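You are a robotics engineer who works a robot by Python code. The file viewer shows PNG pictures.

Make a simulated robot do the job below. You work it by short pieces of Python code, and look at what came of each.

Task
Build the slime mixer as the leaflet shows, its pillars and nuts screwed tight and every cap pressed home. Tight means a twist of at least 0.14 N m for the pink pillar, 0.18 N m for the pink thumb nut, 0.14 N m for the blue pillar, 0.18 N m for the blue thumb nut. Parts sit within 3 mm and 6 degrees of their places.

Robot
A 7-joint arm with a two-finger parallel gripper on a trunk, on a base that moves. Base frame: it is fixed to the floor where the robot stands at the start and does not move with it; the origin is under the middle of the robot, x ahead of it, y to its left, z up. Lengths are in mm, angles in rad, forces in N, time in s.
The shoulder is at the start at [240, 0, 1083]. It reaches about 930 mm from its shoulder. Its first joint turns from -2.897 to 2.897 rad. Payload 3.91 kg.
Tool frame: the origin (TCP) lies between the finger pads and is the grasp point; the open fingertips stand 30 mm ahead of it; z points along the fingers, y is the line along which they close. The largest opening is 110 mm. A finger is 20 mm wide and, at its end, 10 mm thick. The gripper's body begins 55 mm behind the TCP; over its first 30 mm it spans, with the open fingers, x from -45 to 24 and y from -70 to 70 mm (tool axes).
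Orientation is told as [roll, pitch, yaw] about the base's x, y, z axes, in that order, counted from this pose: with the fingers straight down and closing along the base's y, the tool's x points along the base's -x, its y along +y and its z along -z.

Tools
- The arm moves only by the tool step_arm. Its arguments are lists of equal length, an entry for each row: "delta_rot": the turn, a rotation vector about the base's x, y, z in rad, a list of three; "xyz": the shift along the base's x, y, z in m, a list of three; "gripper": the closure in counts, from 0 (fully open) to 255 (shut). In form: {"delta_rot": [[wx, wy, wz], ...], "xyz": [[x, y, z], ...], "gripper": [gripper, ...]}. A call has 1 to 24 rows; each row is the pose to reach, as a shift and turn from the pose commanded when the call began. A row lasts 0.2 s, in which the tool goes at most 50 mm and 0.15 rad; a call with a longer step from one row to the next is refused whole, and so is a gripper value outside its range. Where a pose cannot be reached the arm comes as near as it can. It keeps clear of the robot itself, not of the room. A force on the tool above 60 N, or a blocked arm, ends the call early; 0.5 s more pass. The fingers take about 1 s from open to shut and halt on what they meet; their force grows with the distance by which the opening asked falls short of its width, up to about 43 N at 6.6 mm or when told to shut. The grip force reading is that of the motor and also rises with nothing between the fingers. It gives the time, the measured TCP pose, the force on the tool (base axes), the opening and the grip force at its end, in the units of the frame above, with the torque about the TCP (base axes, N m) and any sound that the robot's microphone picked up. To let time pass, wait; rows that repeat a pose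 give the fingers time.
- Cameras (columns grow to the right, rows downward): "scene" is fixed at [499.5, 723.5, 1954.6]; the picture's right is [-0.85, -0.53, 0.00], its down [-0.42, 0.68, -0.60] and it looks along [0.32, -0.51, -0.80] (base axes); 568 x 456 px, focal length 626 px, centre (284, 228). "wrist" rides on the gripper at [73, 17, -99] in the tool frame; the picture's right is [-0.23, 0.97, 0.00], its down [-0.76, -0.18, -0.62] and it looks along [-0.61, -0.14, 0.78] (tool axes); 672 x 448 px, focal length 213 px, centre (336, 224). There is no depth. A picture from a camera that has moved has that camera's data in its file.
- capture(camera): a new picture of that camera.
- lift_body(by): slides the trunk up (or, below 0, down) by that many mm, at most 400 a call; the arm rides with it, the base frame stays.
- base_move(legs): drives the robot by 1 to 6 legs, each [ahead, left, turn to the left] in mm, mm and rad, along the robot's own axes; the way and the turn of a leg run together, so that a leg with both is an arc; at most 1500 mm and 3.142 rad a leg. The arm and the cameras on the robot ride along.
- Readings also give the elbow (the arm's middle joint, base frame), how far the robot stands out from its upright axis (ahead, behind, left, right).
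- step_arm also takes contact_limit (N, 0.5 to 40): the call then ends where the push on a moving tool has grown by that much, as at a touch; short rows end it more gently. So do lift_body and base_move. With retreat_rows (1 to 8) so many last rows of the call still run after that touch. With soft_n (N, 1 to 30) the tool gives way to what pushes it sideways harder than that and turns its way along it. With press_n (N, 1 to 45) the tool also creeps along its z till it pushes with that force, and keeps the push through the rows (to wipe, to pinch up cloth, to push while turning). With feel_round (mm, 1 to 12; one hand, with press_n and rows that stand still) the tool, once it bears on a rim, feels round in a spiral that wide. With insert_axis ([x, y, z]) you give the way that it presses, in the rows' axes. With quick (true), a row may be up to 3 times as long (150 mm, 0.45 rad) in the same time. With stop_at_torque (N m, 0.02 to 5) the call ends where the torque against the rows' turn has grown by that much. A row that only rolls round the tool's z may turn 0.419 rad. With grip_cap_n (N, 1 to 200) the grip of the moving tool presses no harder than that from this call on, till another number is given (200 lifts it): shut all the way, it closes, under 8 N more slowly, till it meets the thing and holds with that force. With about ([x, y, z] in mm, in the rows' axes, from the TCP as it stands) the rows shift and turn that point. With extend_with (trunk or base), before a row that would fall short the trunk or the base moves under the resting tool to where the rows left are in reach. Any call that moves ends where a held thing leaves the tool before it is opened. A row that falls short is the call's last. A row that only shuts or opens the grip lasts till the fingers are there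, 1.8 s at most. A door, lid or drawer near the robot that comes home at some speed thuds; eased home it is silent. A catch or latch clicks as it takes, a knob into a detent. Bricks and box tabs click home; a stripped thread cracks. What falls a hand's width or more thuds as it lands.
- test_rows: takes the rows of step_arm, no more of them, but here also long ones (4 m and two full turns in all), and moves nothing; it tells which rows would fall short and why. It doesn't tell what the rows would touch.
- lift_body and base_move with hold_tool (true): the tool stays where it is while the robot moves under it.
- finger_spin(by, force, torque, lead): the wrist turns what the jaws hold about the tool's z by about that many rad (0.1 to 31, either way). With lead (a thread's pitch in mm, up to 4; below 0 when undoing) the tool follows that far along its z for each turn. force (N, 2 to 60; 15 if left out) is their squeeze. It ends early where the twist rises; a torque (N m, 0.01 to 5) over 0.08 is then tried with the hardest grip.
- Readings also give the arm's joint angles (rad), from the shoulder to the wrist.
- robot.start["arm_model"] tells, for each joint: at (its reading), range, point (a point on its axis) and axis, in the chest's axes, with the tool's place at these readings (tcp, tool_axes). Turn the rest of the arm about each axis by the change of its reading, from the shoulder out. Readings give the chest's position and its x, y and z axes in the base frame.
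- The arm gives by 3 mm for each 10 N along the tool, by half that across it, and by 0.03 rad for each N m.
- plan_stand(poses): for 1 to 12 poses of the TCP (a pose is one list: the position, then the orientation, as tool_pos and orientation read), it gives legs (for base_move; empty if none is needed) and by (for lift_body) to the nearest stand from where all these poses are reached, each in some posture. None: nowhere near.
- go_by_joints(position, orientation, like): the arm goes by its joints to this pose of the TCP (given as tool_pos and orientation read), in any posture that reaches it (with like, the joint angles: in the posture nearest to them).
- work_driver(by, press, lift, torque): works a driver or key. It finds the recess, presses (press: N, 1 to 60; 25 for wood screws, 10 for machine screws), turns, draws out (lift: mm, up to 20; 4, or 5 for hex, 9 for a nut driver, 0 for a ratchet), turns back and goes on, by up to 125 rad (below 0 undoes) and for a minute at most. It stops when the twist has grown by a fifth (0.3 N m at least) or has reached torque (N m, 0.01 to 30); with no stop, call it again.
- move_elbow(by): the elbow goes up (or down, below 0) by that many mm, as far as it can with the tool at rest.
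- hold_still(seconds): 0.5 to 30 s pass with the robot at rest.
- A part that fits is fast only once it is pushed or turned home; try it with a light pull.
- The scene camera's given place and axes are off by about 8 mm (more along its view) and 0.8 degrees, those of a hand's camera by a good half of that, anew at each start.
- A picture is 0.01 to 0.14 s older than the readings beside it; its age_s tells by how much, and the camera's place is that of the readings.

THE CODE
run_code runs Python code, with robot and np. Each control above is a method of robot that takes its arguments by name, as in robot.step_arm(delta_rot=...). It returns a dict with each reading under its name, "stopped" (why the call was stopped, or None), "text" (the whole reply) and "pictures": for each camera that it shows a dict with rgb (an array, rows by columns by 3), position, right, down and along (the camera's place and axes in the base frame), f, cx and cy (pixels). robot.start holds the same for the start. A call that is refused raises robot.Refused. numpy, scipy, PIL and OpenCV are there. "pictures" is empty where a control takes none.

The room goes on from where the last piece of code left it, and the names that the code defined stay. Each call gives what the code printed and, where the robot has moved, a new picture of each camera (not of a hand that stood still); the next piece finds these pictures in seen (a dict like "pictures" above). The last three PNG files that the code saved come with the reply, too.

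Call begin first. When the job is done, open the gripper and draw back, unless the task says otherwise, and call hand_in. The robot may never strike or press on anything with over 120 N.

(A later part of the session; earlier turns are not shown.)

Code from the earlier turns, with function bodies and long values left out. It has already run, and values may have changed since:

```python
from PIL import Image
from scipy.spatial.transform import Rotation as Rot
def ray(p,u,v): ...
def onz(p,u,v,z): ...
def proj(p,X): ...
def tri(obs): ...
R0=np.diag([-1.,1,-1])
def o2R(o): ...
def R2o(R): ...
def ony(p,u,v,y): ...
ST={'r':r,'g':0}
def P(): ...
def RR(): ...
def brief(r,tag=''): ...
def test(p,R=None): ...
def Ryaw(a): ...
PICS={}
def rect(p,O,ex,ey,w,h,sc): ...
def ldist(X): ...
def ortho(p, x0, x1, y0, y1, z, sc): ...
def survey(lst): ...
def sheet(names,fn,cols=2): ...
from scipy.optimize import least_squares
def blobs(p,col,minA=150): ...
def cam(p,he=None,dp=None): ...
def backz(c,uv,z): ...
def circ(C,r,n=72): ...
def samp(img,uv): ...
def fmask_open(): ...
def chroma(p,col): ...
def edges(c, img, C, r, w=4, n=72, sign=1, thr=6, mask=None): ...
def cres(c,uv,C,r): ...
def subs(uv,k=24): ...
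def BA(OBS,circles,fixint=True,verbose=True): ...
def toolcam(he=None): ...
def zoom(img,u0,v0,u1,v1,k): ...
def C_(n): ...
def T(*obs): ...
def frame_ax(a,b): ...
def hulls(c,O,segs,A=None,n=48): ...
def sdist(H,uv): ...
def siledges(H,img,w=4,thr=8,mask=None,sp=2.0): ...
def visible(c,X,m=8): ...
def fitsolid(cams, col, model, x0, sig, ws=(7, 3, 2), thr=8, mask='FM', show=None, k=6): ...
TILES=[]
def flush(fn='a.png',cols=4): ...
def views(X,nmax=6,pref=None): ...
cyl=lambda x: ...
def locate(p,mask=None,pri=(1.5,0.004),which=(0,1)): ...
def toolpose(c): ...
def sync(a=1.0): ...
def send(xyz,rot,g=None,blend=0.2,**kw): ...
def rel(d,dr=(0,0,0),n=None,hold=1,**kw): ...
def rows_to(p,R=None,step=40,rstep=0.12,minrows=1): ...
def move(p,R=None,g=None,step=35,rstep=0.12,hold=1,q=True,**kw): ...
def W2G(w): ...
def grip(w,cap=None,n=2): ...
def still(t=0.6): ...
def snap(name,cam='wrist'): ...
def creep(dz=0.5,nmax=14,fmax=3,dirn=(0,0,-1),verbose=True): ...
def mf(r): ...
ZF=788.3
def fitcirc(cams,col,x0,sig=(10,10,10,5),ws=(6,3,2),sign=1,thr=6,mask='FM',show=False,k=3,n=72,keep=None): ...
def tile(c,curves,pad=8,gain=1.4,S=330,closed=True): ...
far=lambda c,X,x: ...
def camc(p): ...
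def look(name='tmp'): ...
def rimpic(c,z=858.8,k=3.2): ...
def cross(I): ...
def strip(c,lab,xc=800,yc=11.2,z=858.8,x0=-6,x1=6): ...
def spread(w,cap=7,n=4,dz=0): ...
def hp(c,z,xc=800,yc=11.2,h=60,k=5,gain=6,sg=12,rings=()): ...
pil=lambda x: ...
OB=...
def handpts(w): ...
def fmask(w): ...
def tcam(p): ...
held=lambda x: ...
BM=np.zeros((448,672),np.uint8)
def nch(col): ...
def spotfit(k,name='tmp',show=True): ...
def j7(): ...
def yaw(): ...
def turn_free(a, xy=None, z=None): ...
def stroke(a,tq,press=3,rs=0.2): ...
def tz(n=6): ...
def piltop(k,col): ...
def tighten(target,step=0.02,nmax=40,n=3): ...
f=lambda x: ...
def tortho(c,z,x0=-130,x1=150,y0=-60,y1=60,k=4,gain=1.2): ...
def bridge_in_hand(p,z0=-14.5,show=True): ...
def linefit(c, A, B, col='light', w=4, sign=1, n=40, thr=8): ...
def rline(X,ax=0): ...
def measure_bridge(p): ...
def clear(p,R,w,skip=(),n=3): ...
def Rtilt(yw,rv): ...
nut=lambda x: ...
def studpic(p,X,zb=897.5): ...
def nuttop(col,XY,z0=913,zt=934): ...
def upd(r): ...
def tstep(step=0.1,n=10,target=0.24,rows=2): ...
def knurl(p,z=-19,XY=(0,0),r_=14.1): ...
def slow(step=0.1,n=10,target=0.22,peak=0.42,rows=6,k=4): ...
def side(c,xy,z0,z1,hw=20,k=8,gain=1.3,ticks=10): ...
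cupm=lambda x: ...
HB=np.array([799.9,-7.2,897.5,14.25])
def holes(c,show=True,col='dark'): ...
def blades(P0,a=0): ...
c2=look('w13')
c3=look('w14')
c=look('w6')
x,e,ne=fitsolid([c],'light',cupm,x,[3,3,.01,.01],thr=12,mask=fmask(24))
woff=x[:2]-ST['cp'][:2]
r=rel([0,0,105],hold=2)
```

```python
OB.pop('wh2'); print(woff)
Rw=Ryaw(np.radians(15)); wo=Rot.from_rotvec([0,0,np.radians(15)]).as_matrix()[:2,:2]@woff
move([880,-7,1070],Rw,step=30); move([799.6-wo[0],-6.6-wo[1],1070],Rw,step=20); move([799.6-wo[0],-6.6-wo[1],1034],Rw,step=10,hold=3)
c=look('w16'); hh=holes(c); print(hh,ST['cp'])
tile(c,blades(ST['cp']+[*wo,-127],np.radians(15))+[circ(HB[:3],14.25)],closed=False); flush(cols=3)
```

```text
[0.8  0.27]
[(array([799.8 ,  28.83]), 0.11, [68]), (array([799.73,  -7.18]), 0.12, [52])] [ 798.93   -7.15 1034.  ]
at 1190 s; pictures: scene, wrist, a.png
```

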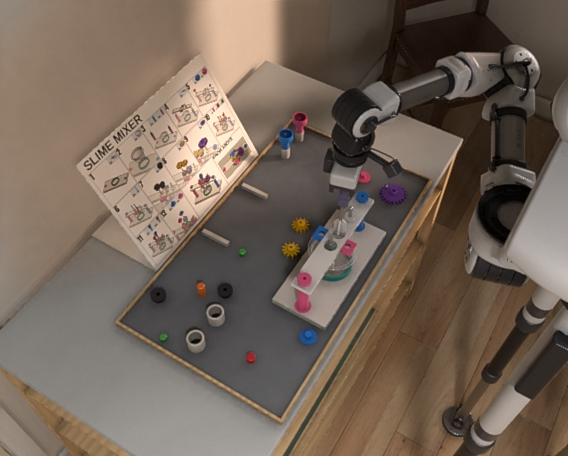

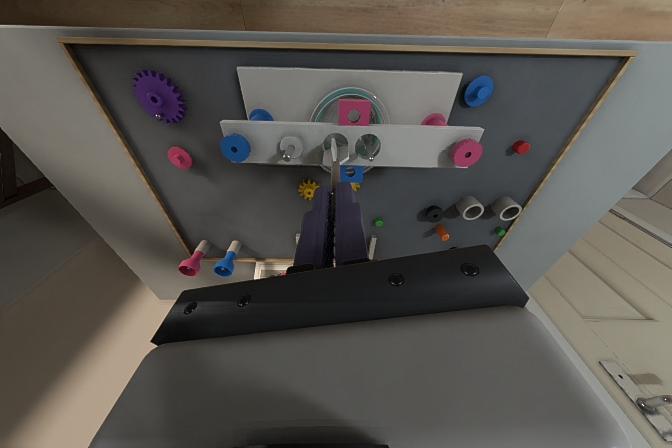

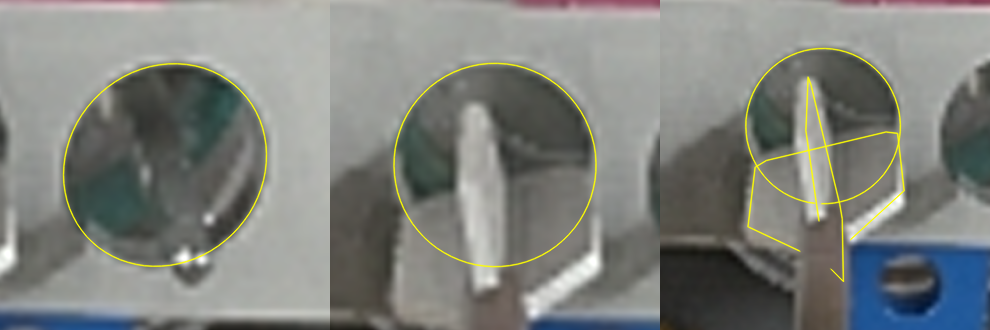

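```python
rel([*(hh[1][0]-wo-ST['cp'][:2]),-7],hold=2,blend=0)
o=creep(1.5,6,1.2,verbose=False); print(o[-1])
if np.linalg.norm(o[-1][1])<1.2:
    r=rel([0,0,-45],n=15,hold=2,contact_limit=2,blend=0); brief(r)
    if not r['stopped']:
        c=look('w17'); hh=holes(c,False); print(hh,ST['cp'])
        r=rel([*(hh[1][0]-wo-ST['cp'][:2]),938.5-ST['cp'][2]],n=12,hold=2,contact_limit=2,blend=0); brief(r)
        if not r['stopped']: o=creep(0.7,14,0.9)
c=look('w18'); print(holes(c,False),ST['cp'])
```

```text
(array([ 799.02,   -7.65, 1018.  ]), array([ 0.16, -0.06, -0.09]))
 t 1200.1 p [800.0, -7.0, 972.4] o [0.001, -0.003, 0.26] F [0.2, -0.4, -0.9] T [0.0, -0.01, -0.02] w 4.2 ff 42.7 stop None
    mean force: [-0.1, 0.27, -0.33] | joints allow a turn about the tool's z of: [1.571, -0.873]
[(array([798.12,  28.58]), 0.1, [63]), (array([798.19,  -7.22]), 0.08, [60])] [799.02  -7.65 973.  ]
 t 1203.1 p [798.0, -8.2, 939.4] o [0.001, -0.003, 0.26] F [0.8, -0.1, -1.0] T [0.0, 0.01, -0.02] w 4.2 ff 42.8 stop None
    mean force: [0.16, 0.02, 0.17] | joints allow a turn about the tool's z of: [2.269, -0.698]
  cp [797.48  -7.68 937.8 ] rd [797.6, -6.7, 937.7] F [-0.02  0.16 -0.15] T [0.0, 0.03, -0.02]
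  cp [797.48  -7.68 937.1 ] rd [797.4, -9.7, 936.7] F [-0.3   0.31  0.08] T [0.01, 0.0, 0.03]
  cp [797.48  -7.68 936.4 ] rd [797.3, -8.5, 937.0] F [-0.23 -0.01 -0.37] T [0.02, -0.03, 0.02]
  cp [797.48  -7.68 935.7 ] rd [796.2, -8.8, 934.6] F [-0.07  0.11 -0.47] T [0.02, -0.02, -0.04]
  cp [797.48  -7.68 935.  ] rd [796.1, -8.8, 934.1] F [-0.09 -0.16  1.67] T [-0.03, 0.0, 0.01]
[(array([800.02,  29.76]), 0.08, [55]), (array([800.07,  -6.14]), 0.08, [22])] [797.48  -7.68 935.  ]
at 1208 s; pictures: scene, wrist
```

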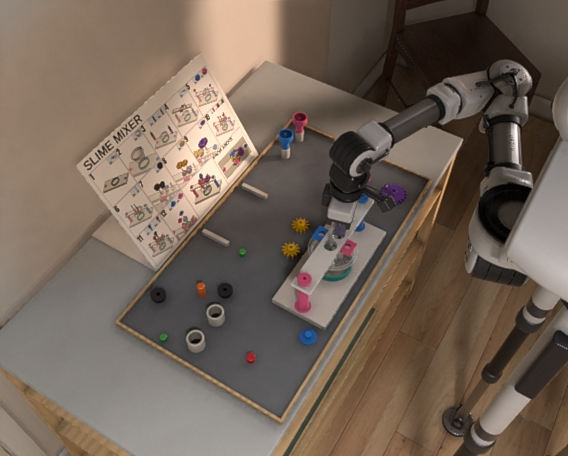

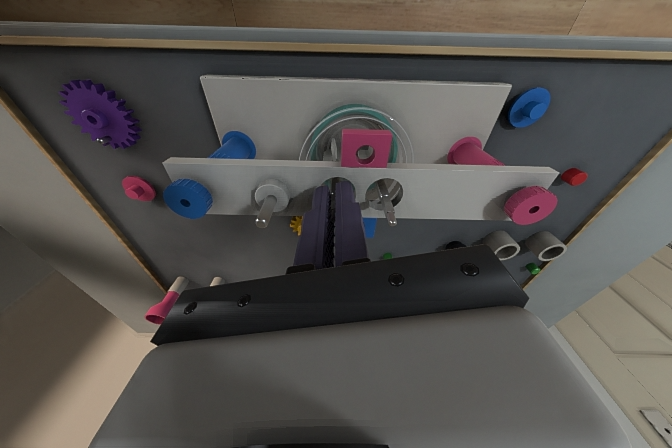

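```python
def holeB():
    c=look('w18'); hh=holes(c,False); return (hh[0][0]-[0,36]+hh[1][0])/2-wo-ST['cp'][:2]
rel([0,0,2.5],hold=1,blend=0); rel([1.7,1.0,0],hold=2,blend=0)
for i in range(3):
    d=holeB(); print(d)
    if np.linalg.norm(d)<0.5: break
    rel([*(0.8*d),0],hold=2,blend=0)
o=creep(0.6,8,0.9); print(holeB())
r=rel([0,0,0.5],hold=2,blend=0)
r=grip(13,n=2); still(1)
rel([0,0,45],n=5); grip(40); move([800,11,985],Ryaw(0)); c2=look('w19')
move([800,-7,985],Ryaw(-np.pi/2),rstep=0.2); c3=look('w20')
Image.fromarray(np.hstack([side(c2,(799.8,28.9),880,940,k=9),side(c2,(799.8,-7.1),880,940,k=9),side(c3,(799.8,28.9),880,940,k=9),side(c3,(799.8,-7.1),880,940,k=9)])).save('a.png')
print(holes(c2,False),holes(c3,False))
```

```text
[-0.57 -0.58]
[ 0.34 -0.1 ]
  cp [798.72  -7.15 936.9 ] rd [798.1, -7.7, 937.2] F [ 0.19 -0.16 -0.43] T [0.02, 0.0, -0.04]
  cp [798.72  -7.15 936.3 ] rd [798.7, -7.2, 937.4] F [ 0.28  0.09 -0.33] T [0.0, -0.02, 0.01]
  cp [798.72  -7.15 935.7 ] rd [797.6, -7.1, 935.3] F [ 0.07  0.01 -0.02] T [0.03, -0.03, 0.02]
  cp [798.72  -7.15 935.1 ] rd [797.7, -7.1, 935.4] F [-0.17 -0.03 -0.03] T [0.02, -0.02, -0.01]
  cp [798.72  -7.15 934.5 ] rd [797.6, -7.1, 935.1] F [-0.16  0.18  2.28] T [-0.01, -0.01, -0.04]
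[ 0.02 -0.17]
Traceback (most recent call last):
  File "code100", line 13, in <module>
    move([800,-7,985],Ryaw(-np.pi/2),rstep=0.2); c3=look('w20')
    ~~~~^^^^^^^^^^^^^^^^^^^^^^^^^^^^^^^^^^^^^^^
  File "code22", line 31, in move
    r=rel(dp/k,dr/k,m,hold if j==k-1 else 0,**kw)
  File "code22", line 20, in rel
    return send(xyz,rot,**kw)
  File "code22", line 9, in send
    r=upd(robot.step_arm(delta_rot=[list(map(float,x)) for x in rot],xyz=[list(np.array(x,float)/1000) for x in xyz],gripper=[float(x) for x in g],**kw))
          ~~~~~~~~~~~~~~^^^^^^^^^^^^^^^^^^^^^^^^^^^^^^^^^^^^^^^^^^^^^^^^^^^^^^^^^^^^^^^^^^^^^^^^^^^^^^^^^^^^^^^^^^^^^^^^^^^^^^^^^^^^^^^^^^^^^^^^^^^^^^^^
Refused: row 1 steps farther than a row can; nothing moved
at 1220 s; pictures: scene, wrist
```

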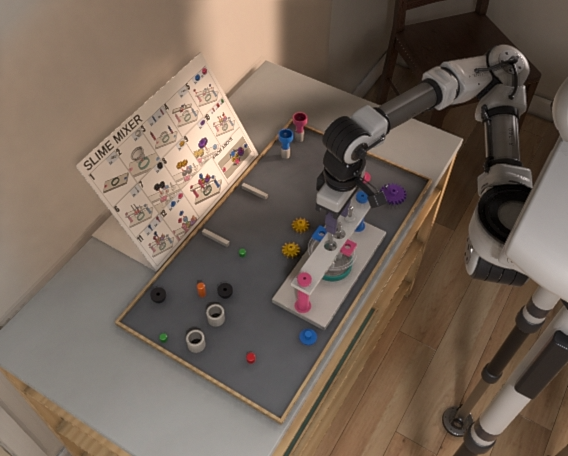

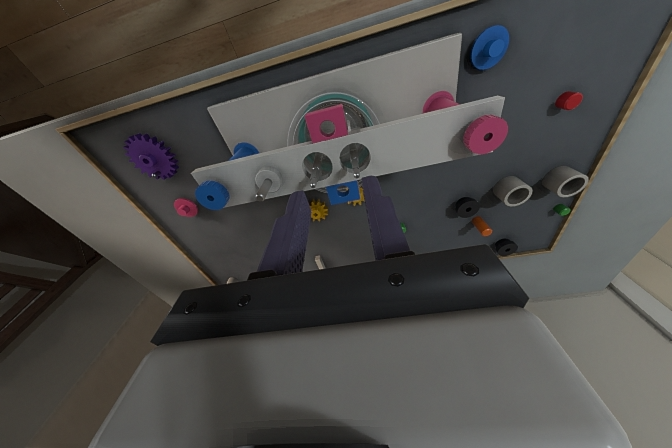

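```python
OB['whB']=(799.8,-7.1,4,934)
move([800,-7,985],Ryaw(-np.pi/2)); c3=look('w20')
Image.fromarray(np.hstack([side(c2,(799.8,28.9),880,940,k=9),side(c2,(799.8,-7.1),880,940,k=9),side(c3,(799.8,28.9),880,940,k=9),side(c3,(799.8,-7.1),880,940,k=9)])).save('a.png')
print(holes(c2,False),holes(c3,False))
move([810,-70,985],Ryaw(-np.pi/2)); c4=look('w21'); move([870,-10,985],Ryaw(0)); c5=look('w22')
Image.fromarray(np.clip(np.vstack([ortho(c,745,855,-135,60,897.5,6) for c in (c4,c5)])*1.3,0,255).astype(np.uint8)).save('b.png')
```

```text
[(array([799.57,  29.51]), 0.12, [71]), (array([799.45,  -6.45]), 0.1, [65])] [(array([799.86,  30.12]), 0.12, [71]), (array([799.8 ,  -5.82]), 0.13, [67])]
at 1228 s; pictures: scene, wrist, a.png, b.png
```

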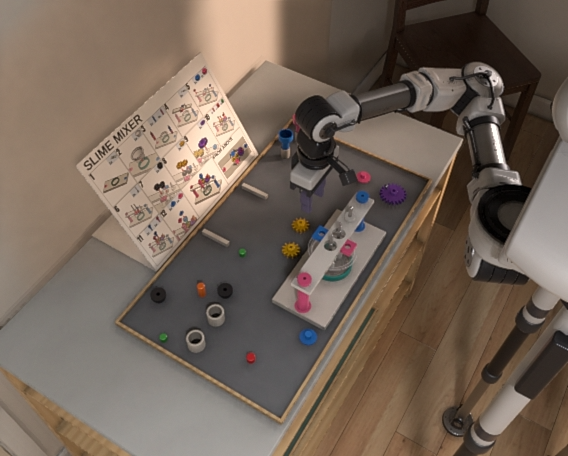

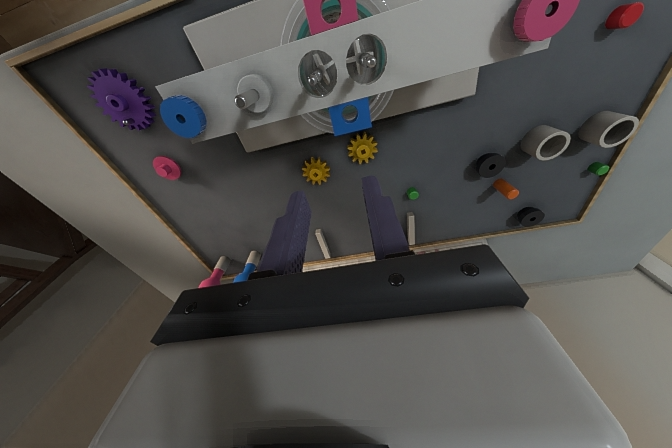

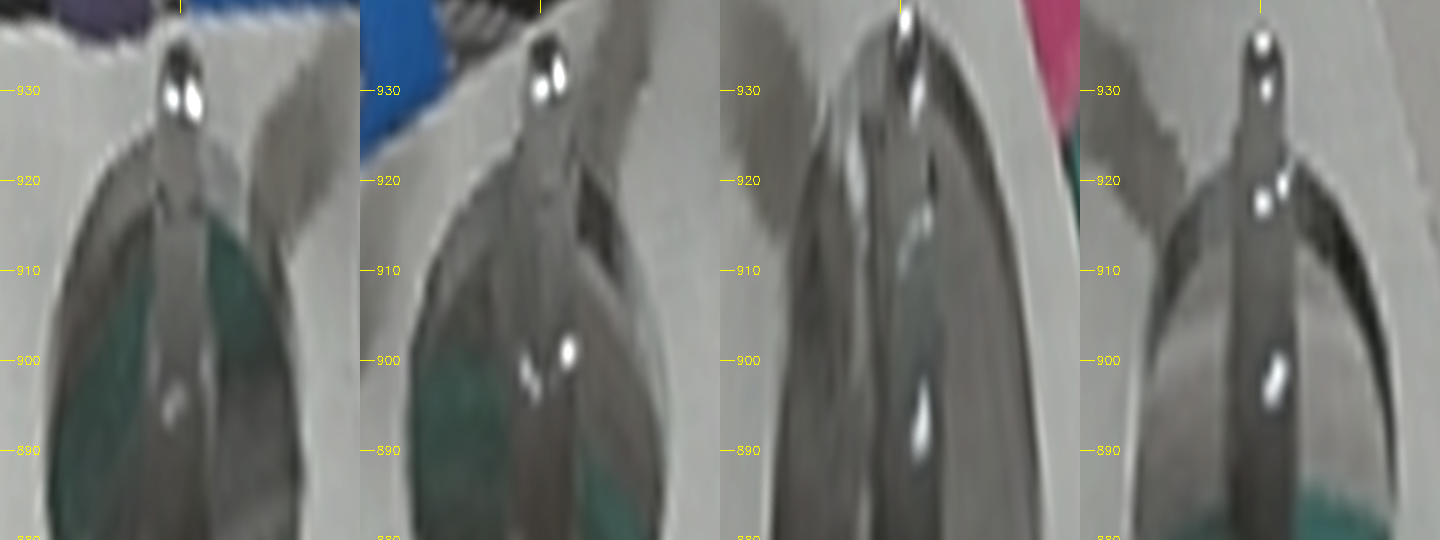

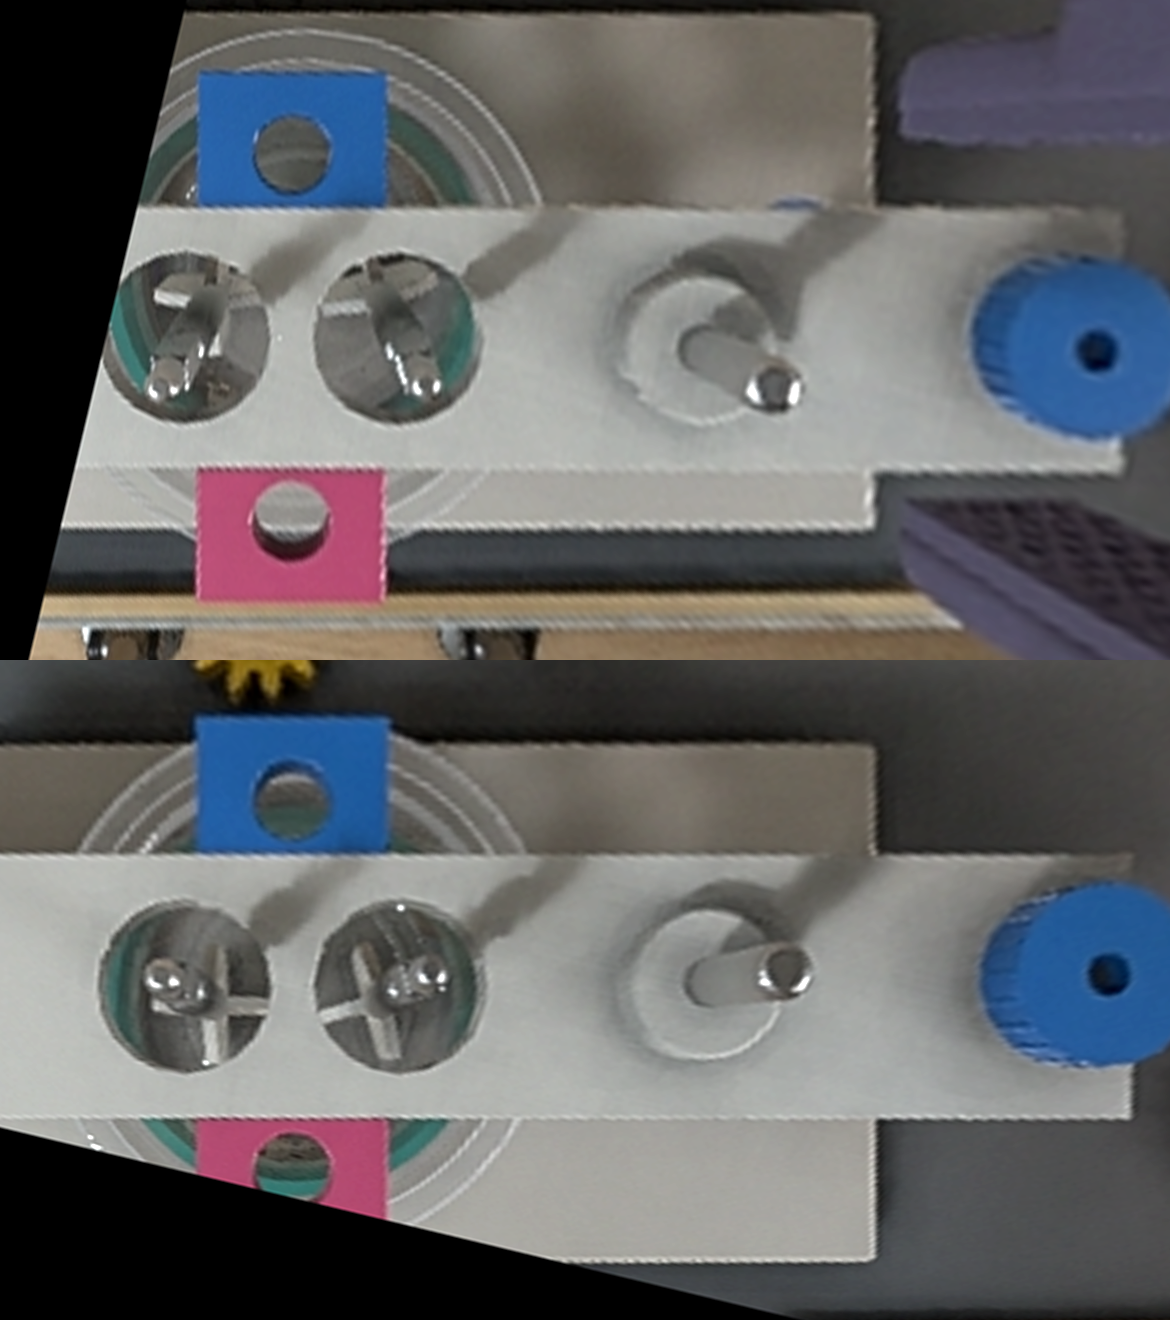

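```python
CB=np.array([799.7,11.2,897.5])
FEAT={'HA':([0,18,0,14.25],'dark',8),'HB':([0,-18,0,14.25],'dark',8),'BP':([-31,0,0,6.5],lambda c:-chroma(c,'pink'),15),'BB':([31,0,0,6.5],lambda c:-chroma(c,'blue'),15),
      'NP':([0.4,124.8,13.8,3],lambda c:-chroma(c,'pink'),12),'NB':([0.8,-125.2,13.8,3],lambda c:-chroma(c,'blue'),12)}
def featimg(c,col): return chroma(c,col) if isinstance(col,str) else col(c)
vs=['w13','w14','w19','w20','w21','w22','w12','w9','w16','n11']
res={k:[] for k in FEAT}
for n in vs:
    c=camc(PICS[n]); m=fmask(PICS[n]['w']); row={}
    for k,(q,col,thr) in FEAT.items():
        X=np.r_[CB+q[:3],q[3]]
        if not visible(c,X[:3],12): continue
        try: x,e,ne=fitcirc([c],col,X,sig=(3,3,.02,.5),ws=(3.5,2),thr=thr,mask=m)
        except Exception: continue
        if ne[0]>35 and e<0.2: row[k]=x
    if 'HA' in row and 'HB' in row:
        mid=(row['HA']+row['HB'])/2
        print(n,mid[:2],{k:(x[:2]-mid[:2]).round(1).tolist()+[round(x[3],1)] for k,x in row.items()})
```

```text
w13 [799.36  11.86] {'HA': [0.1, 18.0, np.float64(14.3)], 'HB': [-0.1, -18.0, np.float64(14.3)], 'BP': [-31.4, 0.4, np.float64(6.2)], 'BB': [31.2, 0.1, np.float64(6.5)], 'NP': [0.7, 124.6, np.float64(3.0)], 'NB': [1.1, -126.2, np.float64(2.9)]}
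w14 [800.94  12.54] {'HA': [0.1, 17.9, np.float64(14.3)], 'HB': [-0.1, -17.9, np.float64(14.2)], 'BP': [-30.9, 0.3, np.float64(6.4)], 'BB': [31.1, 0.6, np.float64(5.9)]}
w19 [799.53  11.51] {'HA': [0.1, 18.0, np.float64(14.3)], 'HB': [-0.1, -18.0, np.float64(14.3)], 'BP': [-31.5, 0.3, np.float64(6.2)], 'BB': [31.0, 0.1, np.float64(6.2)], 'NP': [1.0, 125.1, np.float64(3.1)], 'NB': [0.7, -126.0, np.float64(3.1)]}
w20 [799.84  12.13] {'HA': [0.0, 18.0, np.float64(14.3)], 'HB': [-0.0, -18.0, np.float64(14.3)], 'BP': [-30.8, 0.4, np.float64(6.4)], 'BB': [31.0, 0.2, np.float64(6.4)], 'NB': [0.8, -125.8, np.float64(2.9)]}
w21 [798.67  11.49] {'HA': [0.1, 17.8, np.float64(14.2)], 'HB': [-0.1, -17.8, np.float64(14.2)], 'BP': [-30.5, 0.1, np.float64(6.4)], 'BB': [30.7, -0.1, np.float64(6.4)], 'NB': [0.2, -124.2, np.float64(2.7)]}
w22 [800.6   11.34] {'HA': [-0.0, 18.1, np.float64(14.4)], 'HB': [0.0, -18.1, np.float64(14.4)], 'BB': [30.7, 0.1, np.float64(6.3)], 'NB': [1.0, -126.2, np.float64(3.1)]}
w16 [799.53  10.83] {'HA': [0.3, 18.0, np.float64(14.3)], 'HB': [-0.3, -18.0, np.float64(13.8)], 'BP': [-31.3, -0.1, np.float64(6.1)], 'BB': [31.2, 0.1, np.float64(6.0)], 'NP': [0.6, 124.6, np.float64(2.8)], 'NB': [1.6, -125.7, np.float64(2.7)]}
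numpy/_core/fromnumeric.py:3860: RuntimeWarning: Mean of empty slice.
  return _methods._mean(a, axis=axis, dtype=dtype,
numpy/_core/_methods.py:144: RuntimeWarning: invalid value encountered in scalar divide
  ret = ret.dtype.type(ret / rcount)
n11 [798.86  12.2 ] {'HA': [-0.0, 18.1, np.float64(14.5)], 'HB': [0.0, -18.1, np.float64(14.5)], 'BP': [-31.4, -0.2, np.float64(6.6)], 'BB': [31.3, -0.1, np.float64(6.6)]}
at 1228 s; pictures: none, as the robot has not moved
```

```python
for k,q in {'HA':(0.05,18),'HB':(-0.05,-18),'BP':(-31.1,0.2),'BB':(31,0.1),'NP':(0.75,124.8),'NB':(0.85,-125.6)}.items(): FEAT[k][0][:2]=q
FEAT['BP'][0][3]=FEAT['BB'][0][3]=6.35
def locb(p,keys=None,extra_mask=None,verbose=True):
    m=fmask(p['w'])
    if extra_mask is not None: m=m|extra_mask
    c0=camc(p)
    def cc(x):
        q=dict(p); q['tp']=p['tp']+x[:3]; q['tR']=Rot.from_rotvec(x[3:]*1e-3).as_matrix()@p['tR']; return camc(q),q
    x=np.zeros(6); keys=[k for k in (keys or FEAT) if visible(c0,CB+FEAT[k][0][:3],10)]
    imgs={k:featimg(c0,FEAT[k][1]) for k in keys}
    for w in (4,2.5,2):
        c,_=cc(x); E={k:edges(c,imgs[k],CB+FEAT[k][0][:3],FEAT[k][0][3],w=w,thr=FEAT[k][2],mask=m,n=48) for k in keys}; E={k:e for k,e in E.items() if len(e)>14}
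        def f(x):
            c,_=cc(x); return np.concatenate([cres(c,e,CB+FEAT[k][0][:3],FEAT[k][0][3])/0.35 for k,e in E.items()])
        def g(x):
            e=f(x); return np.r_[np.sign(e)*np.sqrt(np.log1p(e*e))*0.5,x[:3]/1.2,x[3:]/3.5]
        x=least_squares(g,x).x
    c,q=cc(x)
    if verbose: print('   loc',x[:3],x[3:].round(1),{k:len(e) for k,e in E.items()},'res %.2f'%(np.median(abs(f(x)))*0.35))
    return q['tp'],q['tR'],c
for n in ('w19','w20','w22','w12'): locb(PICS[n])
X=onz(camc(PICS['w3']),356,155,804); print(X)
grip(56); move([900,100,1000],Ryaw(0)); print(clear([X[0],X[1],822],Ryaw(0),56),clear([X[0],X[1],822],Ryaw(-1.57),56))
move([X[0],X[1],900],Ryaw(0)); c=look('u0')
Image.fromarray(np.hstack([np.clip(side(k,X[:2],775,825,hw=25,k=10,gain=3),0,255) for k in (c,camc(PICS['n2']),camc(PICS['n7']))])).save('a.png')
```

```text
loc [ 0.36 -0.3  -0.47] [-0.2 -0.3  1.6] {'HA': 47, 'HB': 42, 'BP': 44, 'BB': 41, 'NP': 48, 'NB': 48} res 0.13
   loc [-0.09 -1.13  0.03] [2.  0.9 0.4] {'HA': 48, 'HB': 47, 'BP': 44, 'BB': 39, 'NB': 48} res 0.14
   loc [-0.82 -0.33 -0.57] [ 1.2 -0.6 -1.4] {'HA': 47, 'HB': 37, 'BB': 47, 'NB': 39} res 0.17
   loc [ 0.34 -1.65 -0.14] [ 3.3 -0.7  1.3] {'HA': 15, 'HB': 27, 'BP': 32, 'NP': 48, 'NB': 48} res 0.24
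[963.53 190.34 804.  ]
[(2.5, 'wh1cup'), (22.3, 'orange'), (38.6, 'bridge')] [(10.5, 'orange'), (34.4, 'wh1cup'), (59.2, 'plate')]
at 1231 s; pictures: scene, wrist, a.png
```

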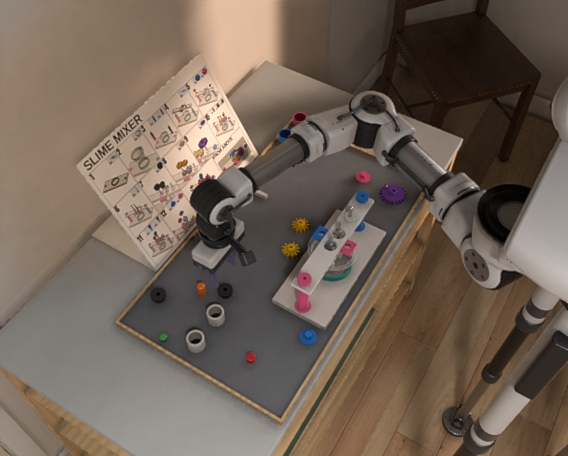

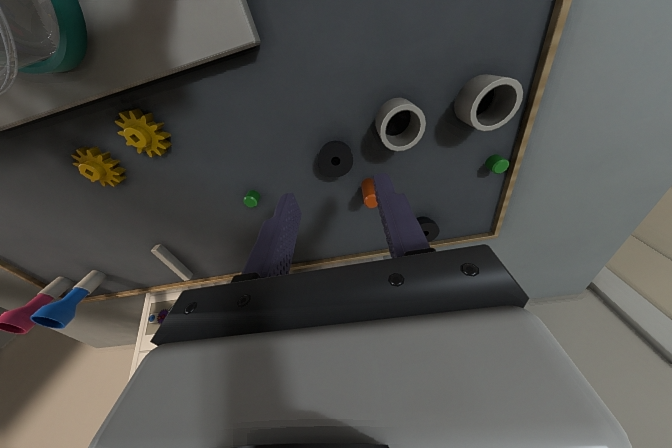

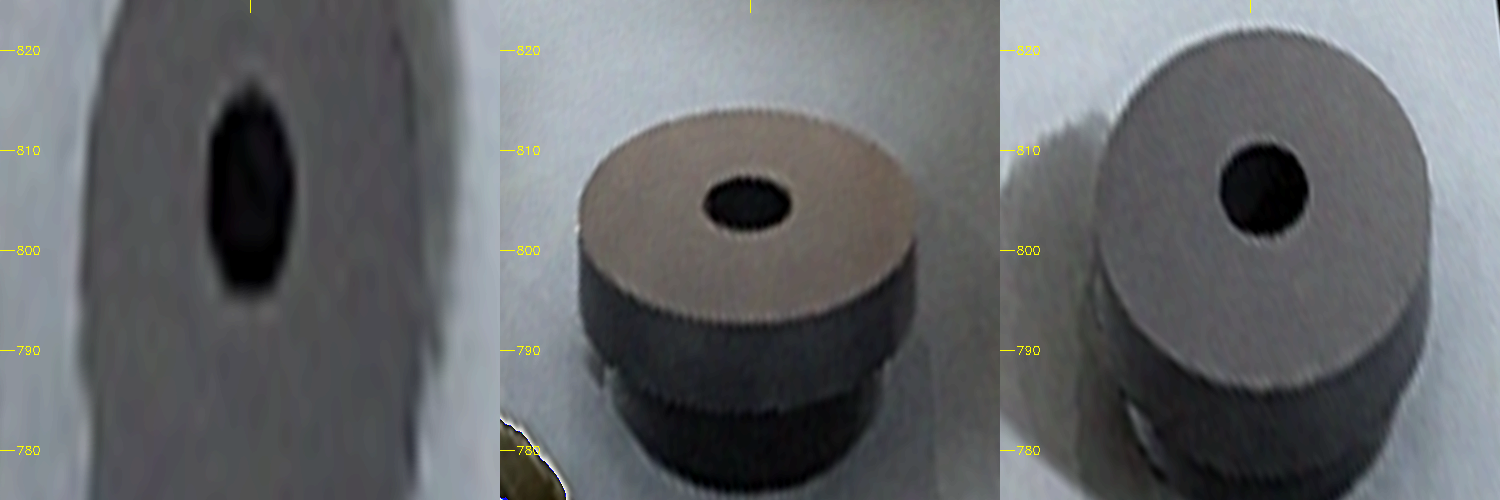

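```python
cs=[c,camc(PICS['n2']),camc(PICS['n3']),camc(PICS['p1']) if False else camc(PICS['w5'])]
xh,e,ne=fitcirc(cs[:3],'dark',[963.5,190.3,805,4.4],show=True,thr=8,ws=(4,3,2)); print(xh,e,ne)
k=camc(PICS['n2'])
for z,r_ in ((xh[2],17),): tile(k,[circ([*xh[:2],xh[2]],17),circ([*xh[:2],xh[2]-8],17),circ([*xh[:2],ZF],13),circ([*xh[:2],ZF+1.5],13.8)],gain=3)
flush(cols=4)
for a in (0,0.4,-1.57,-1.9,-2.2): print(a,clear([*xh[:2],828],Ryaw(a),46))
```

```text
[964.16 190.04 804.32   4.38] 0.13 [72, 72, 72]
0 [(7.4, 'wh1cup'), (21.6, 'orange'), (40.0, 'bridge')]
0.4 [(8.3, 'wh1cup'), (31.5, 'orange'), (36.9, 'bridge')]
-1.57 [(10.6, 'orange'), (34.3, 'wh1cup'), (65.2, 'plate')]
-1.9 [(21.9, 'orange'), (23.8, 'wh1cup'), (55.7, 'bridge')]
-2.2 [(12.9, 'wh1cup'), (29.3, 'orange'), (63.2, 'bridge')]
at 1231 s; pictures: a.png
```

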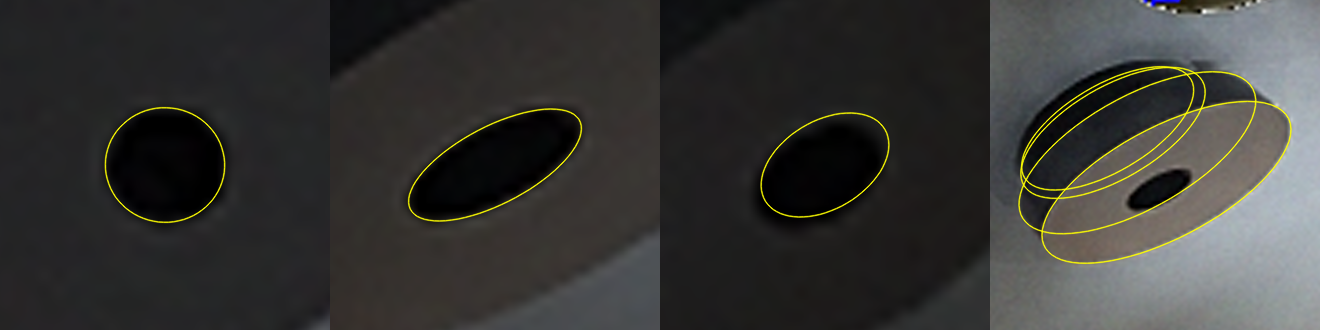

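```python
def centre_on(fit,z,R,tol=0.4,n=3):
    # fit(c)->xy in the commanded frame
    for i in range(n):
        xy=fit(look()); d=xy-ST['cp'][:2]; print('   centre',xy,d)
        if np.linalg.norm(d)<tol and abs(ST['cp'][2]-z)<0.6: break
        dr=Rot.from_matrix(R@ST['cR'].T).as_rotvec()
        r=rel([*d,z-ST['cp'][2]],dr if np.linalg.norm(dr)>0.004 else (0,0,0),n=int(max(1,abs(z-ST['cp'][2])/6)),hold=2,blend=0)
        if r['stopped']: brief(r); break
    return xy
def bushfit(X0,z=805.3):
    return lambda c: fitcirc([c],'dark',[*X0,z,4.4],sig=(3,3,.01,.2),thr=6,ws=(5,3,2),mask=BM)[0][:2]
Rg=Ryaw(-1.9); grip(46); move([964,190,900],Rg); move([964,190,850],Rg,step=15)
centre_on(bushfit((964,190)),829.3,Rg)
r=grip(0,cap=20,n=2); brief(r); zpick=P()[2]
rel([0,0,5]); rel([0,0,165])
def bush_in_hand():
    c=tcam(snap('u1')); h,e,ne=fitcirc([c],'dark',[0,0,-24,4.4],sig=(3,3,.01,.2),show=True,thr=5,ws=(4,2),mask=BM); print(h,e,ne)
    tile(c,[circ(h[:3],17),circ(h[:3]-[0,0,8],17),circ(h[:3]-[0,0,17],13)],gain=2.5); return h
h=bush_in_hand(); flush(cols=2)
```

```text
centre [962.71 191.86] [-1.33  2.2 ]
   centre [963.55 191.73] [ 0.85 -0.13]
   centre [963.26 191.38] [-0.29 -0.35]
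 t 1241.5 p [961.4, 190.9, 830.0] o [-0.002, 0.0, -1.896] F [0.2, 0.4, -0.8] T [-0.01, -0.02, -0.01] w 31.9 ff 16.5 stop None
    mean force: [0.05, 0.0, 0.15] | joints allow a turn about the tool's z of: [2.967, -2.967]
[  0.33  -0.15 -24.     4.37] 0.08 [72]
at 1244 s; pictures: scene, wrist, a.png
```

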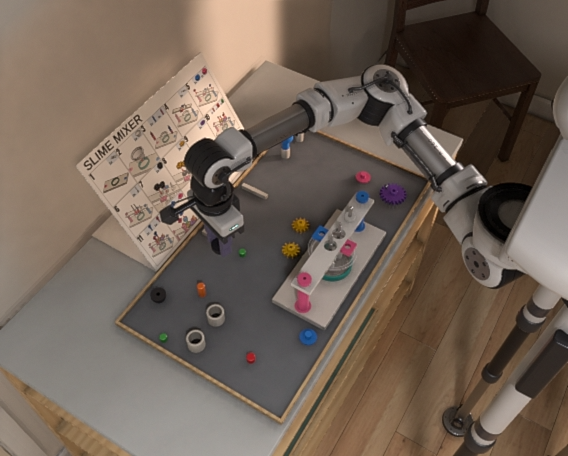

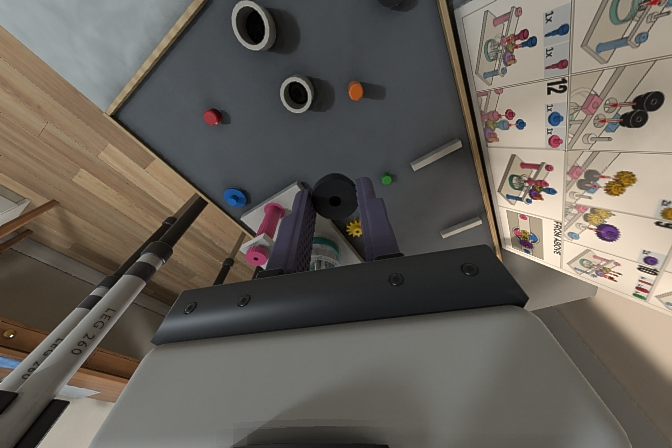

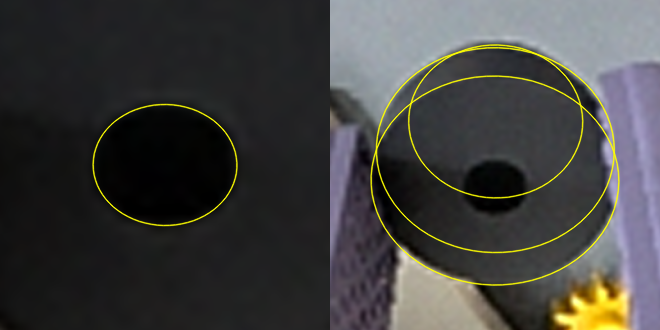

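```python
def align(target,h,R,z,tol=0.35,n=3,keys=None,dz_true=True):
    # bring held point h (z-up tool frame) over target xy (bridge frame), TCP at height z
    for i in range(n+1):
        tp,tR,c=locb(snap('al'),keys)
        hp_=tp+tR@R0@np.array(h,float); d=np.array(target)-hp_[:2]
        dr=Rot.from_matrix(R@tR.T).as_rotvec(); print('   err',d,'z',tp[2].round(1),'rot',(dr*1000).round(1))
        if (np.linalg.norm(d)<tol and abs(tp[2]-z)<1.2 and np.linalg.norm(dr)<0.008) or i==n: break
        r=rel([*d,z-tp[2]],dr if np.linalg.norm(dr)>0.006 else (0,0,0),n=int(max(1,abs(z-tp[2])/6)),hold=2,blend=0)
        if r['stopped']: brief(r); break
    ST['cp']=tp.copy()
    return c
TA=CB[:2]+[0.05,18];TB=CB[:2]+[-0.05,-18]
Rq=Ryaw(-np.pi/2)
move([*TB,1000],Rq,step=25); move([*TB,982],Rq,step=10)
c=align(TB,[h[0],h[1],-41],Rq,978)
```

```text
loc [-0.24 -0.89  0.43] [ 2.4  0.3 -1.8] {'HA': 46, 'HB': 38, 'BP': 47, 'BB': 39, 'NB': 48} res 0.15
   err [0.05 1.08] z 982.6 rot [-2.8  0.7  2.6]
   loc [ 0.3  -0.16  1.51] [ 0.  -0.1 -1.3] {'HA': 47, 'HB': 35, 'BP': 45, 'BB': 38} res 0.18
   err [-0.56 -0.62] z 979.1 rot [-0.4  1.1  2.2]
   loc [-0.1  -0.09  1.33] [ 0.2 -0.2 -2.3] {'HA': 46, 'HB': 35, 'BP': 43, 'BB': 36} res 0.16
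   err [ 0.39 -0.08] z 977.8 rot [-0.6  1.2  3.1]
   loc [-0.44 -0.07  1.14] [ 0.3  0.  -2. ] {'HA': 47, 'HB': 35, 'BP': 44, 'BB': 35} res 0.15
   err [ 0.35 -0.02] z 977.8 rot [-0.7  1.   2.8]
at 1249 s; pictures: scene, wrist
```

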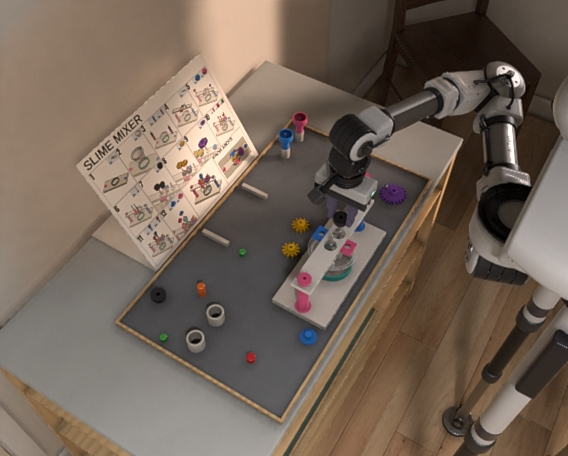

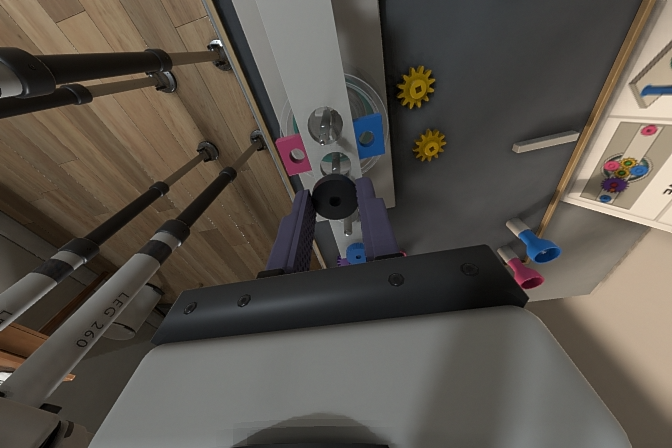

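```python
def down(z,dz=2,fmax=1.5,verbose=False):
    n=int(np.ceil((ST['cp'][2]-z)/dz)); o=creep((ST['cp'][2]-z)/n,n,fmax,verbose=verbose)
    print('   down: z',ST['cp'][2].round(1),'F',o[-1][1],'max',np.max([np.linalg.norm(f) for p_,f in o]).round(2))
    return np.linalg.norm(o[-1][1])<=fmax
if down(942,2.5):
    c=align(TB,[h[0],h[1],-41],Rq,941,n=2)
    down(927,1.0,2.0,True)
```

```text
down: z 942.0 F [ 0.29  0.06 -0.09] max 0.67
   loc [ 0.35 -0.55 -0.14] [ 0.1 -0.7 -1.3] {'HA': 37, 'HB': 19, 'BP': 40, 'BB': 39} res 0.21
   err [-0.03  0.53] z 941.9 rot [-0.5  1.7  2.1]
   loc [ 0.35 -1.05 -0.28] [-0.  -0.9 -1.6] {'HA': 36, 'HB': 20, 'BP': 38, 'BB': 38} res 0.24
   err [-0.01  0.51] z 940.9 rot [-0.4  1.9  2.5]
   loc [ 0.38 -1.55 -0.37] [-0.3 -0.8 -1.5] {'HA': 37, 'HB': 21, 'BP': 40, 'BB': 40} res 0.22
   err [-0.03  0.52] z 940.9 rot [-0.1  1.8  2.4]
  cp [799.76  -6.99 939.91] rd [799.8, -5.1, 939.0] F [ 0.05  0.1  -0.27] T [0.02, 0.02, -0.04]
  cp [799.76  -6.99 938.92] rd [799.1, -4.8, 937.8] F [-0.12 -0.11 -0.19] T [-0.02, 0.0, -0.01]
  cp [799.76  -6.99 937.93] rd [799.9, -4.9, 937.4] F [ 0.46 -0.07 -0.23] T [-0.02, -0.01, 0.01]
  cp [799.76  -6.99 936.93] rd [800.1, -4.6, 937.1] F [ 0.27 -2.18  1.19] T [-0.04, 0.01, 0.0]
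   down: z 936.9 F [ 0.27 -2.18  1.19] max 2.5
at 1268 s; pictures: scene, wrist
```

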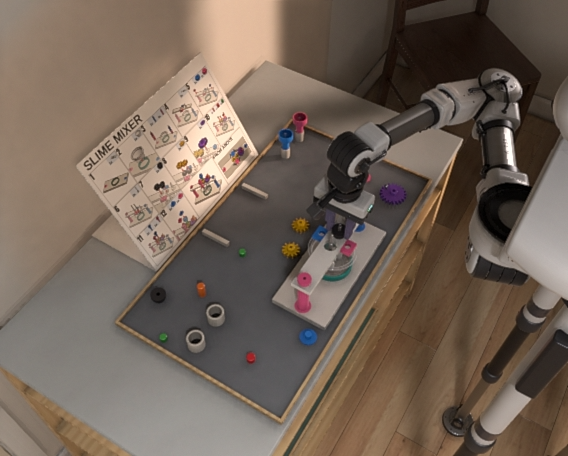

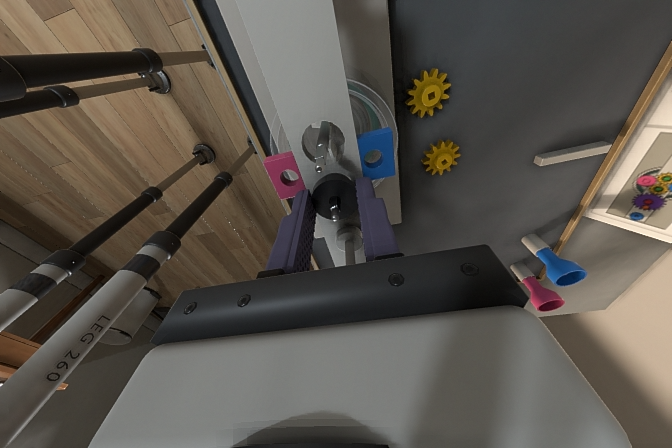

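```python
def comply(z,dz=0.8,fz=3.0,k=0.25,nmax=30,verbose=True,dead=0.6):
    # step down, giving way sideways to the measured force
    for i in range(nmax):
        F=mf(ST['r']); lat=F[:2]*k if np.linalg.norm(F[:2])>dead else np.zeros(2); lat=np.clip(lat,-0.6,0.6)
        d=min(dz,ST['cp'][2]-z) if F[2]<fz else 0
        if d<=0.01 and not lat.any(): break
        r=rel([*lat,-max(d,0)],hold=3,blend=0)
        if verbose: print('  cp',ST['cp'],'rd',r['tool_pos'],'F',mf(r),'T',r['torque'])
        if r['stopped']: brief(r); break
    return mf(ST['r'])
comply(926,nmax=18)
```

```text
cp [799.82  -7.54 936.13] rd [800.5, -6.4, 936.1] F [ 0.22 -1.53  0.18] T [-0.05, 0.02, -0.01]
  cp [799.88  -7.92 935.33] rd [798.8, -5.5, 933.8] F [ 0.12 -0.26  0.15] T [0.01, -0.01, 0.0]
  cp [799.88  -7.92 934.53] rd [799.5, -6.1, 933.6] F [-0.16  0.33 -0.42] T [0.06, -0.03, -0.01]
  cp [799.88  -7.92 933.73] rd [801.0, -4.1, 932.8] F [ 0.14 -0.09 -0.38] T [-0.01, 0.02, -0.03]
  cp [799.88  -7.92 932.93] rd [800.7, -6.8, 931.7] F [-0.11 -0.2  -0.15] T [0.0, 0.0, 0.01]
  cp [799.88  -7.92 932.13] rd [800.7, -6.8, 931.7] F [ 0.03 -0.55 -0.05] T [0.01, -0.03, 0.0]
  cp [799.88  -7.92 931.33] rd [799.7, -7.1, 931.0] F [ 0.   -0.03 -0.39] T [0.03, -0.01, 0.02]
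  cp [799.88  -7.92 930.53] rd [800.5, -5.2, 930.0] F [ 0.34 -0.13  0.09] T [-0.02, 0.0, 0.02]
  cp [799.88  -7.92 929.73] rd [800.1, -5.2, 929.3] F [ 0.08 -0.23 -0.08] T [0.0, 0.02, -0.03]
  cp [799.88  -7.92 928.93] rd [799.8, -5.4, 927.9] F [-0.23 -0.26  0.96] T [-0.01, 0.02, 0.0]
  cp [799.88  -7.92 928.13] rd [799.8, -5.4, 927.9] F [-0.1  -0.07  2.87] T [0.01, 0.04, -0.03]
  cp [799.88  -7.92 927.33] rd [799.8, -5.4, 927.9] F [0.27 0.02 5.66] T [0.0, 0.1, 0.0]
at 1279 s; pictures: scene, wrist
```

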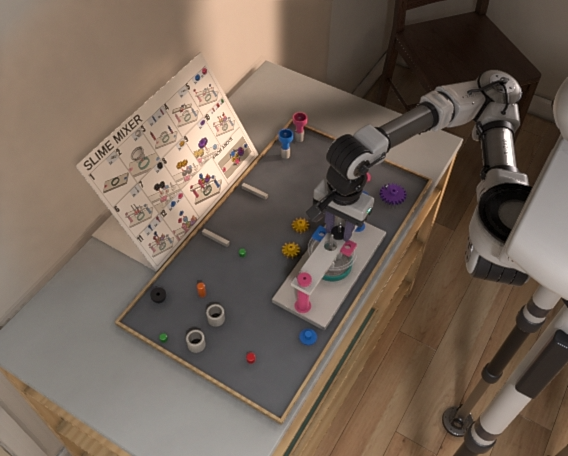

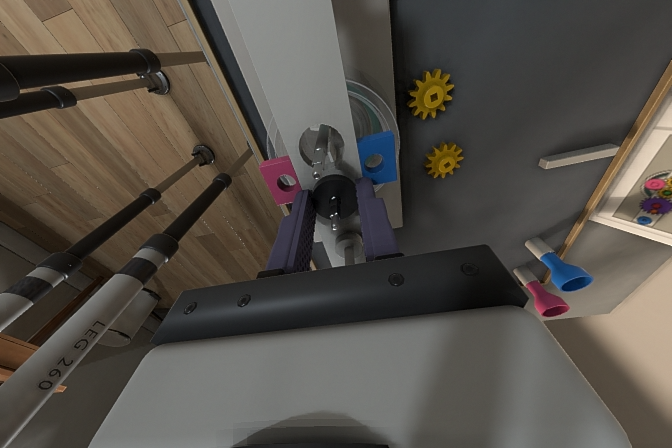

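```python
rel([0,0,1.5],blend=0); grip(44,cap=200,n=2); rel([0,0,14],n=2,blend=0); grip(13,n=2)
def press(z_hint,f=12,dz=1.0,nmax=16):
    zs=[]
    r=rel([0,0,z_hint+2.5-ST['cp'][2]],n=3,hold=2,blend=0)
    for i in range(nmax):
        r=rel([0,0,-dz],hold=3,blend=0); F=mf(r); print('  cp %.1f rd %.1f'%(ST['cp'][2],r['tool_pos'][2]),F)
        if F[2]>f or r['stopped']: break
    return r
press(935.5,12)
rel([0,0,8],blend=0); grip(44,n=1); rel([0,0,50]); sync(0.5)
```

```text
cp 937.0 rd 937.1 [0.18 0.03 0.13]
  cp 936.0 rd 936.1 [0.38 0.04 0.14]
  cp 935.0 rd 935.9 [ 0.1  -0.62  2.82]
  cp 934.0 rd 935.9 [ 0.01 -0.36  5.61]
  cp 933.0 rd 935.8 [-0.18 -0.68  8.45]
  cp 932.0 rd 935.8 [-1.7  -2.12 10.97]
  cp 931.0 rd 935.8 [-0.96 -0.73 13.34]
at 1292 s; pictures: scene, wrist
```

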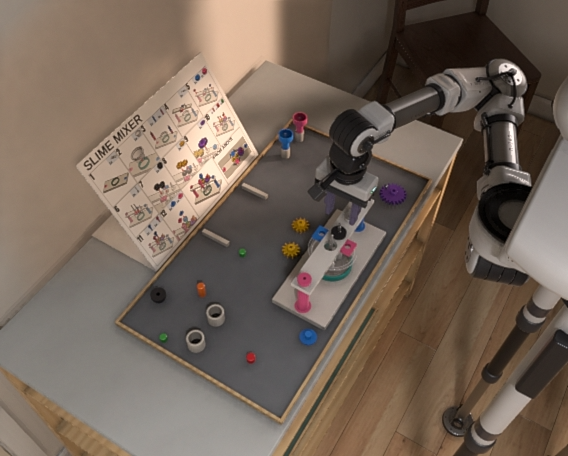

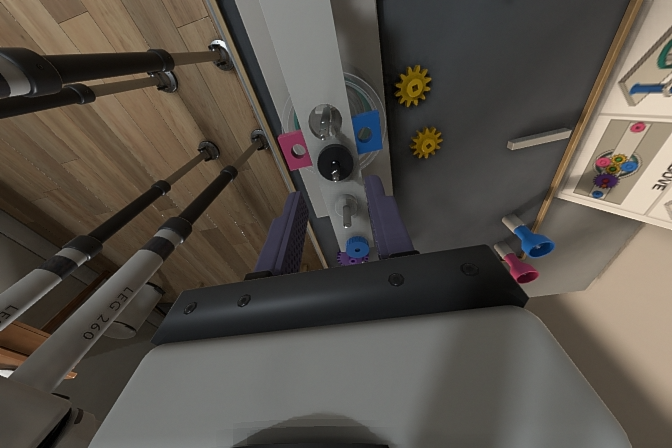

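```python
def nudge(d,dz=0,dr=(0,0,0),up=4):
    d=np.array([d[0],d[1],0.]);dr=np.array(dr,float)
    xyz=[d+[0,0,up],d+[0,0,up]]; n=int(max(1,np.ceil(abs(dz-up)/6)))
    xyz+=[d+[0,0,up+(dz-up)*(i+1)/n] for i in range(n)]+[d+[0,0,dz]]*2
    return send(xyz,[dr]*len(xyz),blend=0)
def centre_on(fit,z,R,tol=0.45,n=3):
    for i in range(n+1):
        xy=fit(look()); d=xy-ST['cp'][:2]; print('   centre',xy,d)
        if (np.linalg.norm(d)<tol and abs(ST['cp'][2]-z)<0.6) or i==n: break
        r=nudge(d*(1 if i==0 else 0.8),z-ST['cp'][2])
        if r['stopped']: brief(r); break
    return xy
def align(target,h,R,z,tol=0.4,n=3,keys=None):
    for i in range(n+1):
        tp,tR,c=locb(snap('al'),keys)
        hp_=tp+tR@R0@np.array(h,float); d=np.array(target)-hp_[:2]
        dr=Rot.from_matrix(R@tR.T).as_rotvec(); print('   err',d,'z',tp[2].round(1),'rot',(dr*1000).round(1))
        if (np.linalg.norm(d)<tol and abs(tp[2]-z)<1.5 and np.linalg.norm(dr)<0.009) or i==n: break
        r=nudge(d*(1 if i==0 else 0.8),z-tp[2],dr if np.linalg.norm(dr)>0.007 else (0,0,0))
        if r['stopped']: brief(r); break
    ST['cp']=tp.copy()
    return c
move([900,60,1000],Ryaw(0)); grip(46,n=1); Rg=Ryaw(0); print(clear([1075.5,275.6,829],Rg,46))
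move([1075.5,275.6,960],Rg); move([1075.5,275.6,850],Rg,step=20)
centre_on(bushfit((1075.5,275.6)),829.6,Rg)
r=grip(0,cap=20,n=2); brief(r)
rel([0,0,5]); rel([0,0,165]); h=bush_in_hand(); flush(cols=2)
move([950,100,1005],Ryaw(-0.8)); move([*TA,1000],Rq,step=25); move([*TA,984],Rq,step=10)
c=align(TA,[h[0],h[1],-41],Rq,978,keys=['HA','BP','BB','NP','NB'])
```

```text
[(56.0, 'orange'), (71.1, 'leaflet'), (79.1, 'wh2cup')]
   centre [1077.03  275.16] [ 1.37 -0.6 ]
   centre [1078.35  276.18] [1.32 1.02]
   centre [1077.61  275.73] [-0.47 -0.25]
   centre [1078.11  275.88] [0.4 0.1]
 t 1306.0 p [1075.5, 275.8, 828.2] o [-0.001, -0.003, 0.003] F [0.9, 0.3, 0.3] T [0.01, 0.01, 0.01] w 32.5 ff 17.2 stop None
    mean force: [-0.13, -0.18, -0.04] | joints allow a turn about the tool's z of: [5.061, -0.873]
[  0.37  -0.11 -24.     4.37] 0.07 [72]
   loc [-0.66  0.33 -0.2 ] [ 0.3  0.7 -0.7] {'HA': 36, 'BP': 19, 'BB': 24} res 0.12
   err [0.84 0.04] z 983.5 rot [-1.5 -0.5  1.3]
   loc [-0.56  0.59 -0.09] [ 0.3  0.2 -0.3] {'HA': 34, 'BB': 20} res 0.12
   err [-0.12 -0.26] z 978.1 rot [-1.5  0.   0.9]
at 1314 s; pictures: scene, wrist, a.png
```

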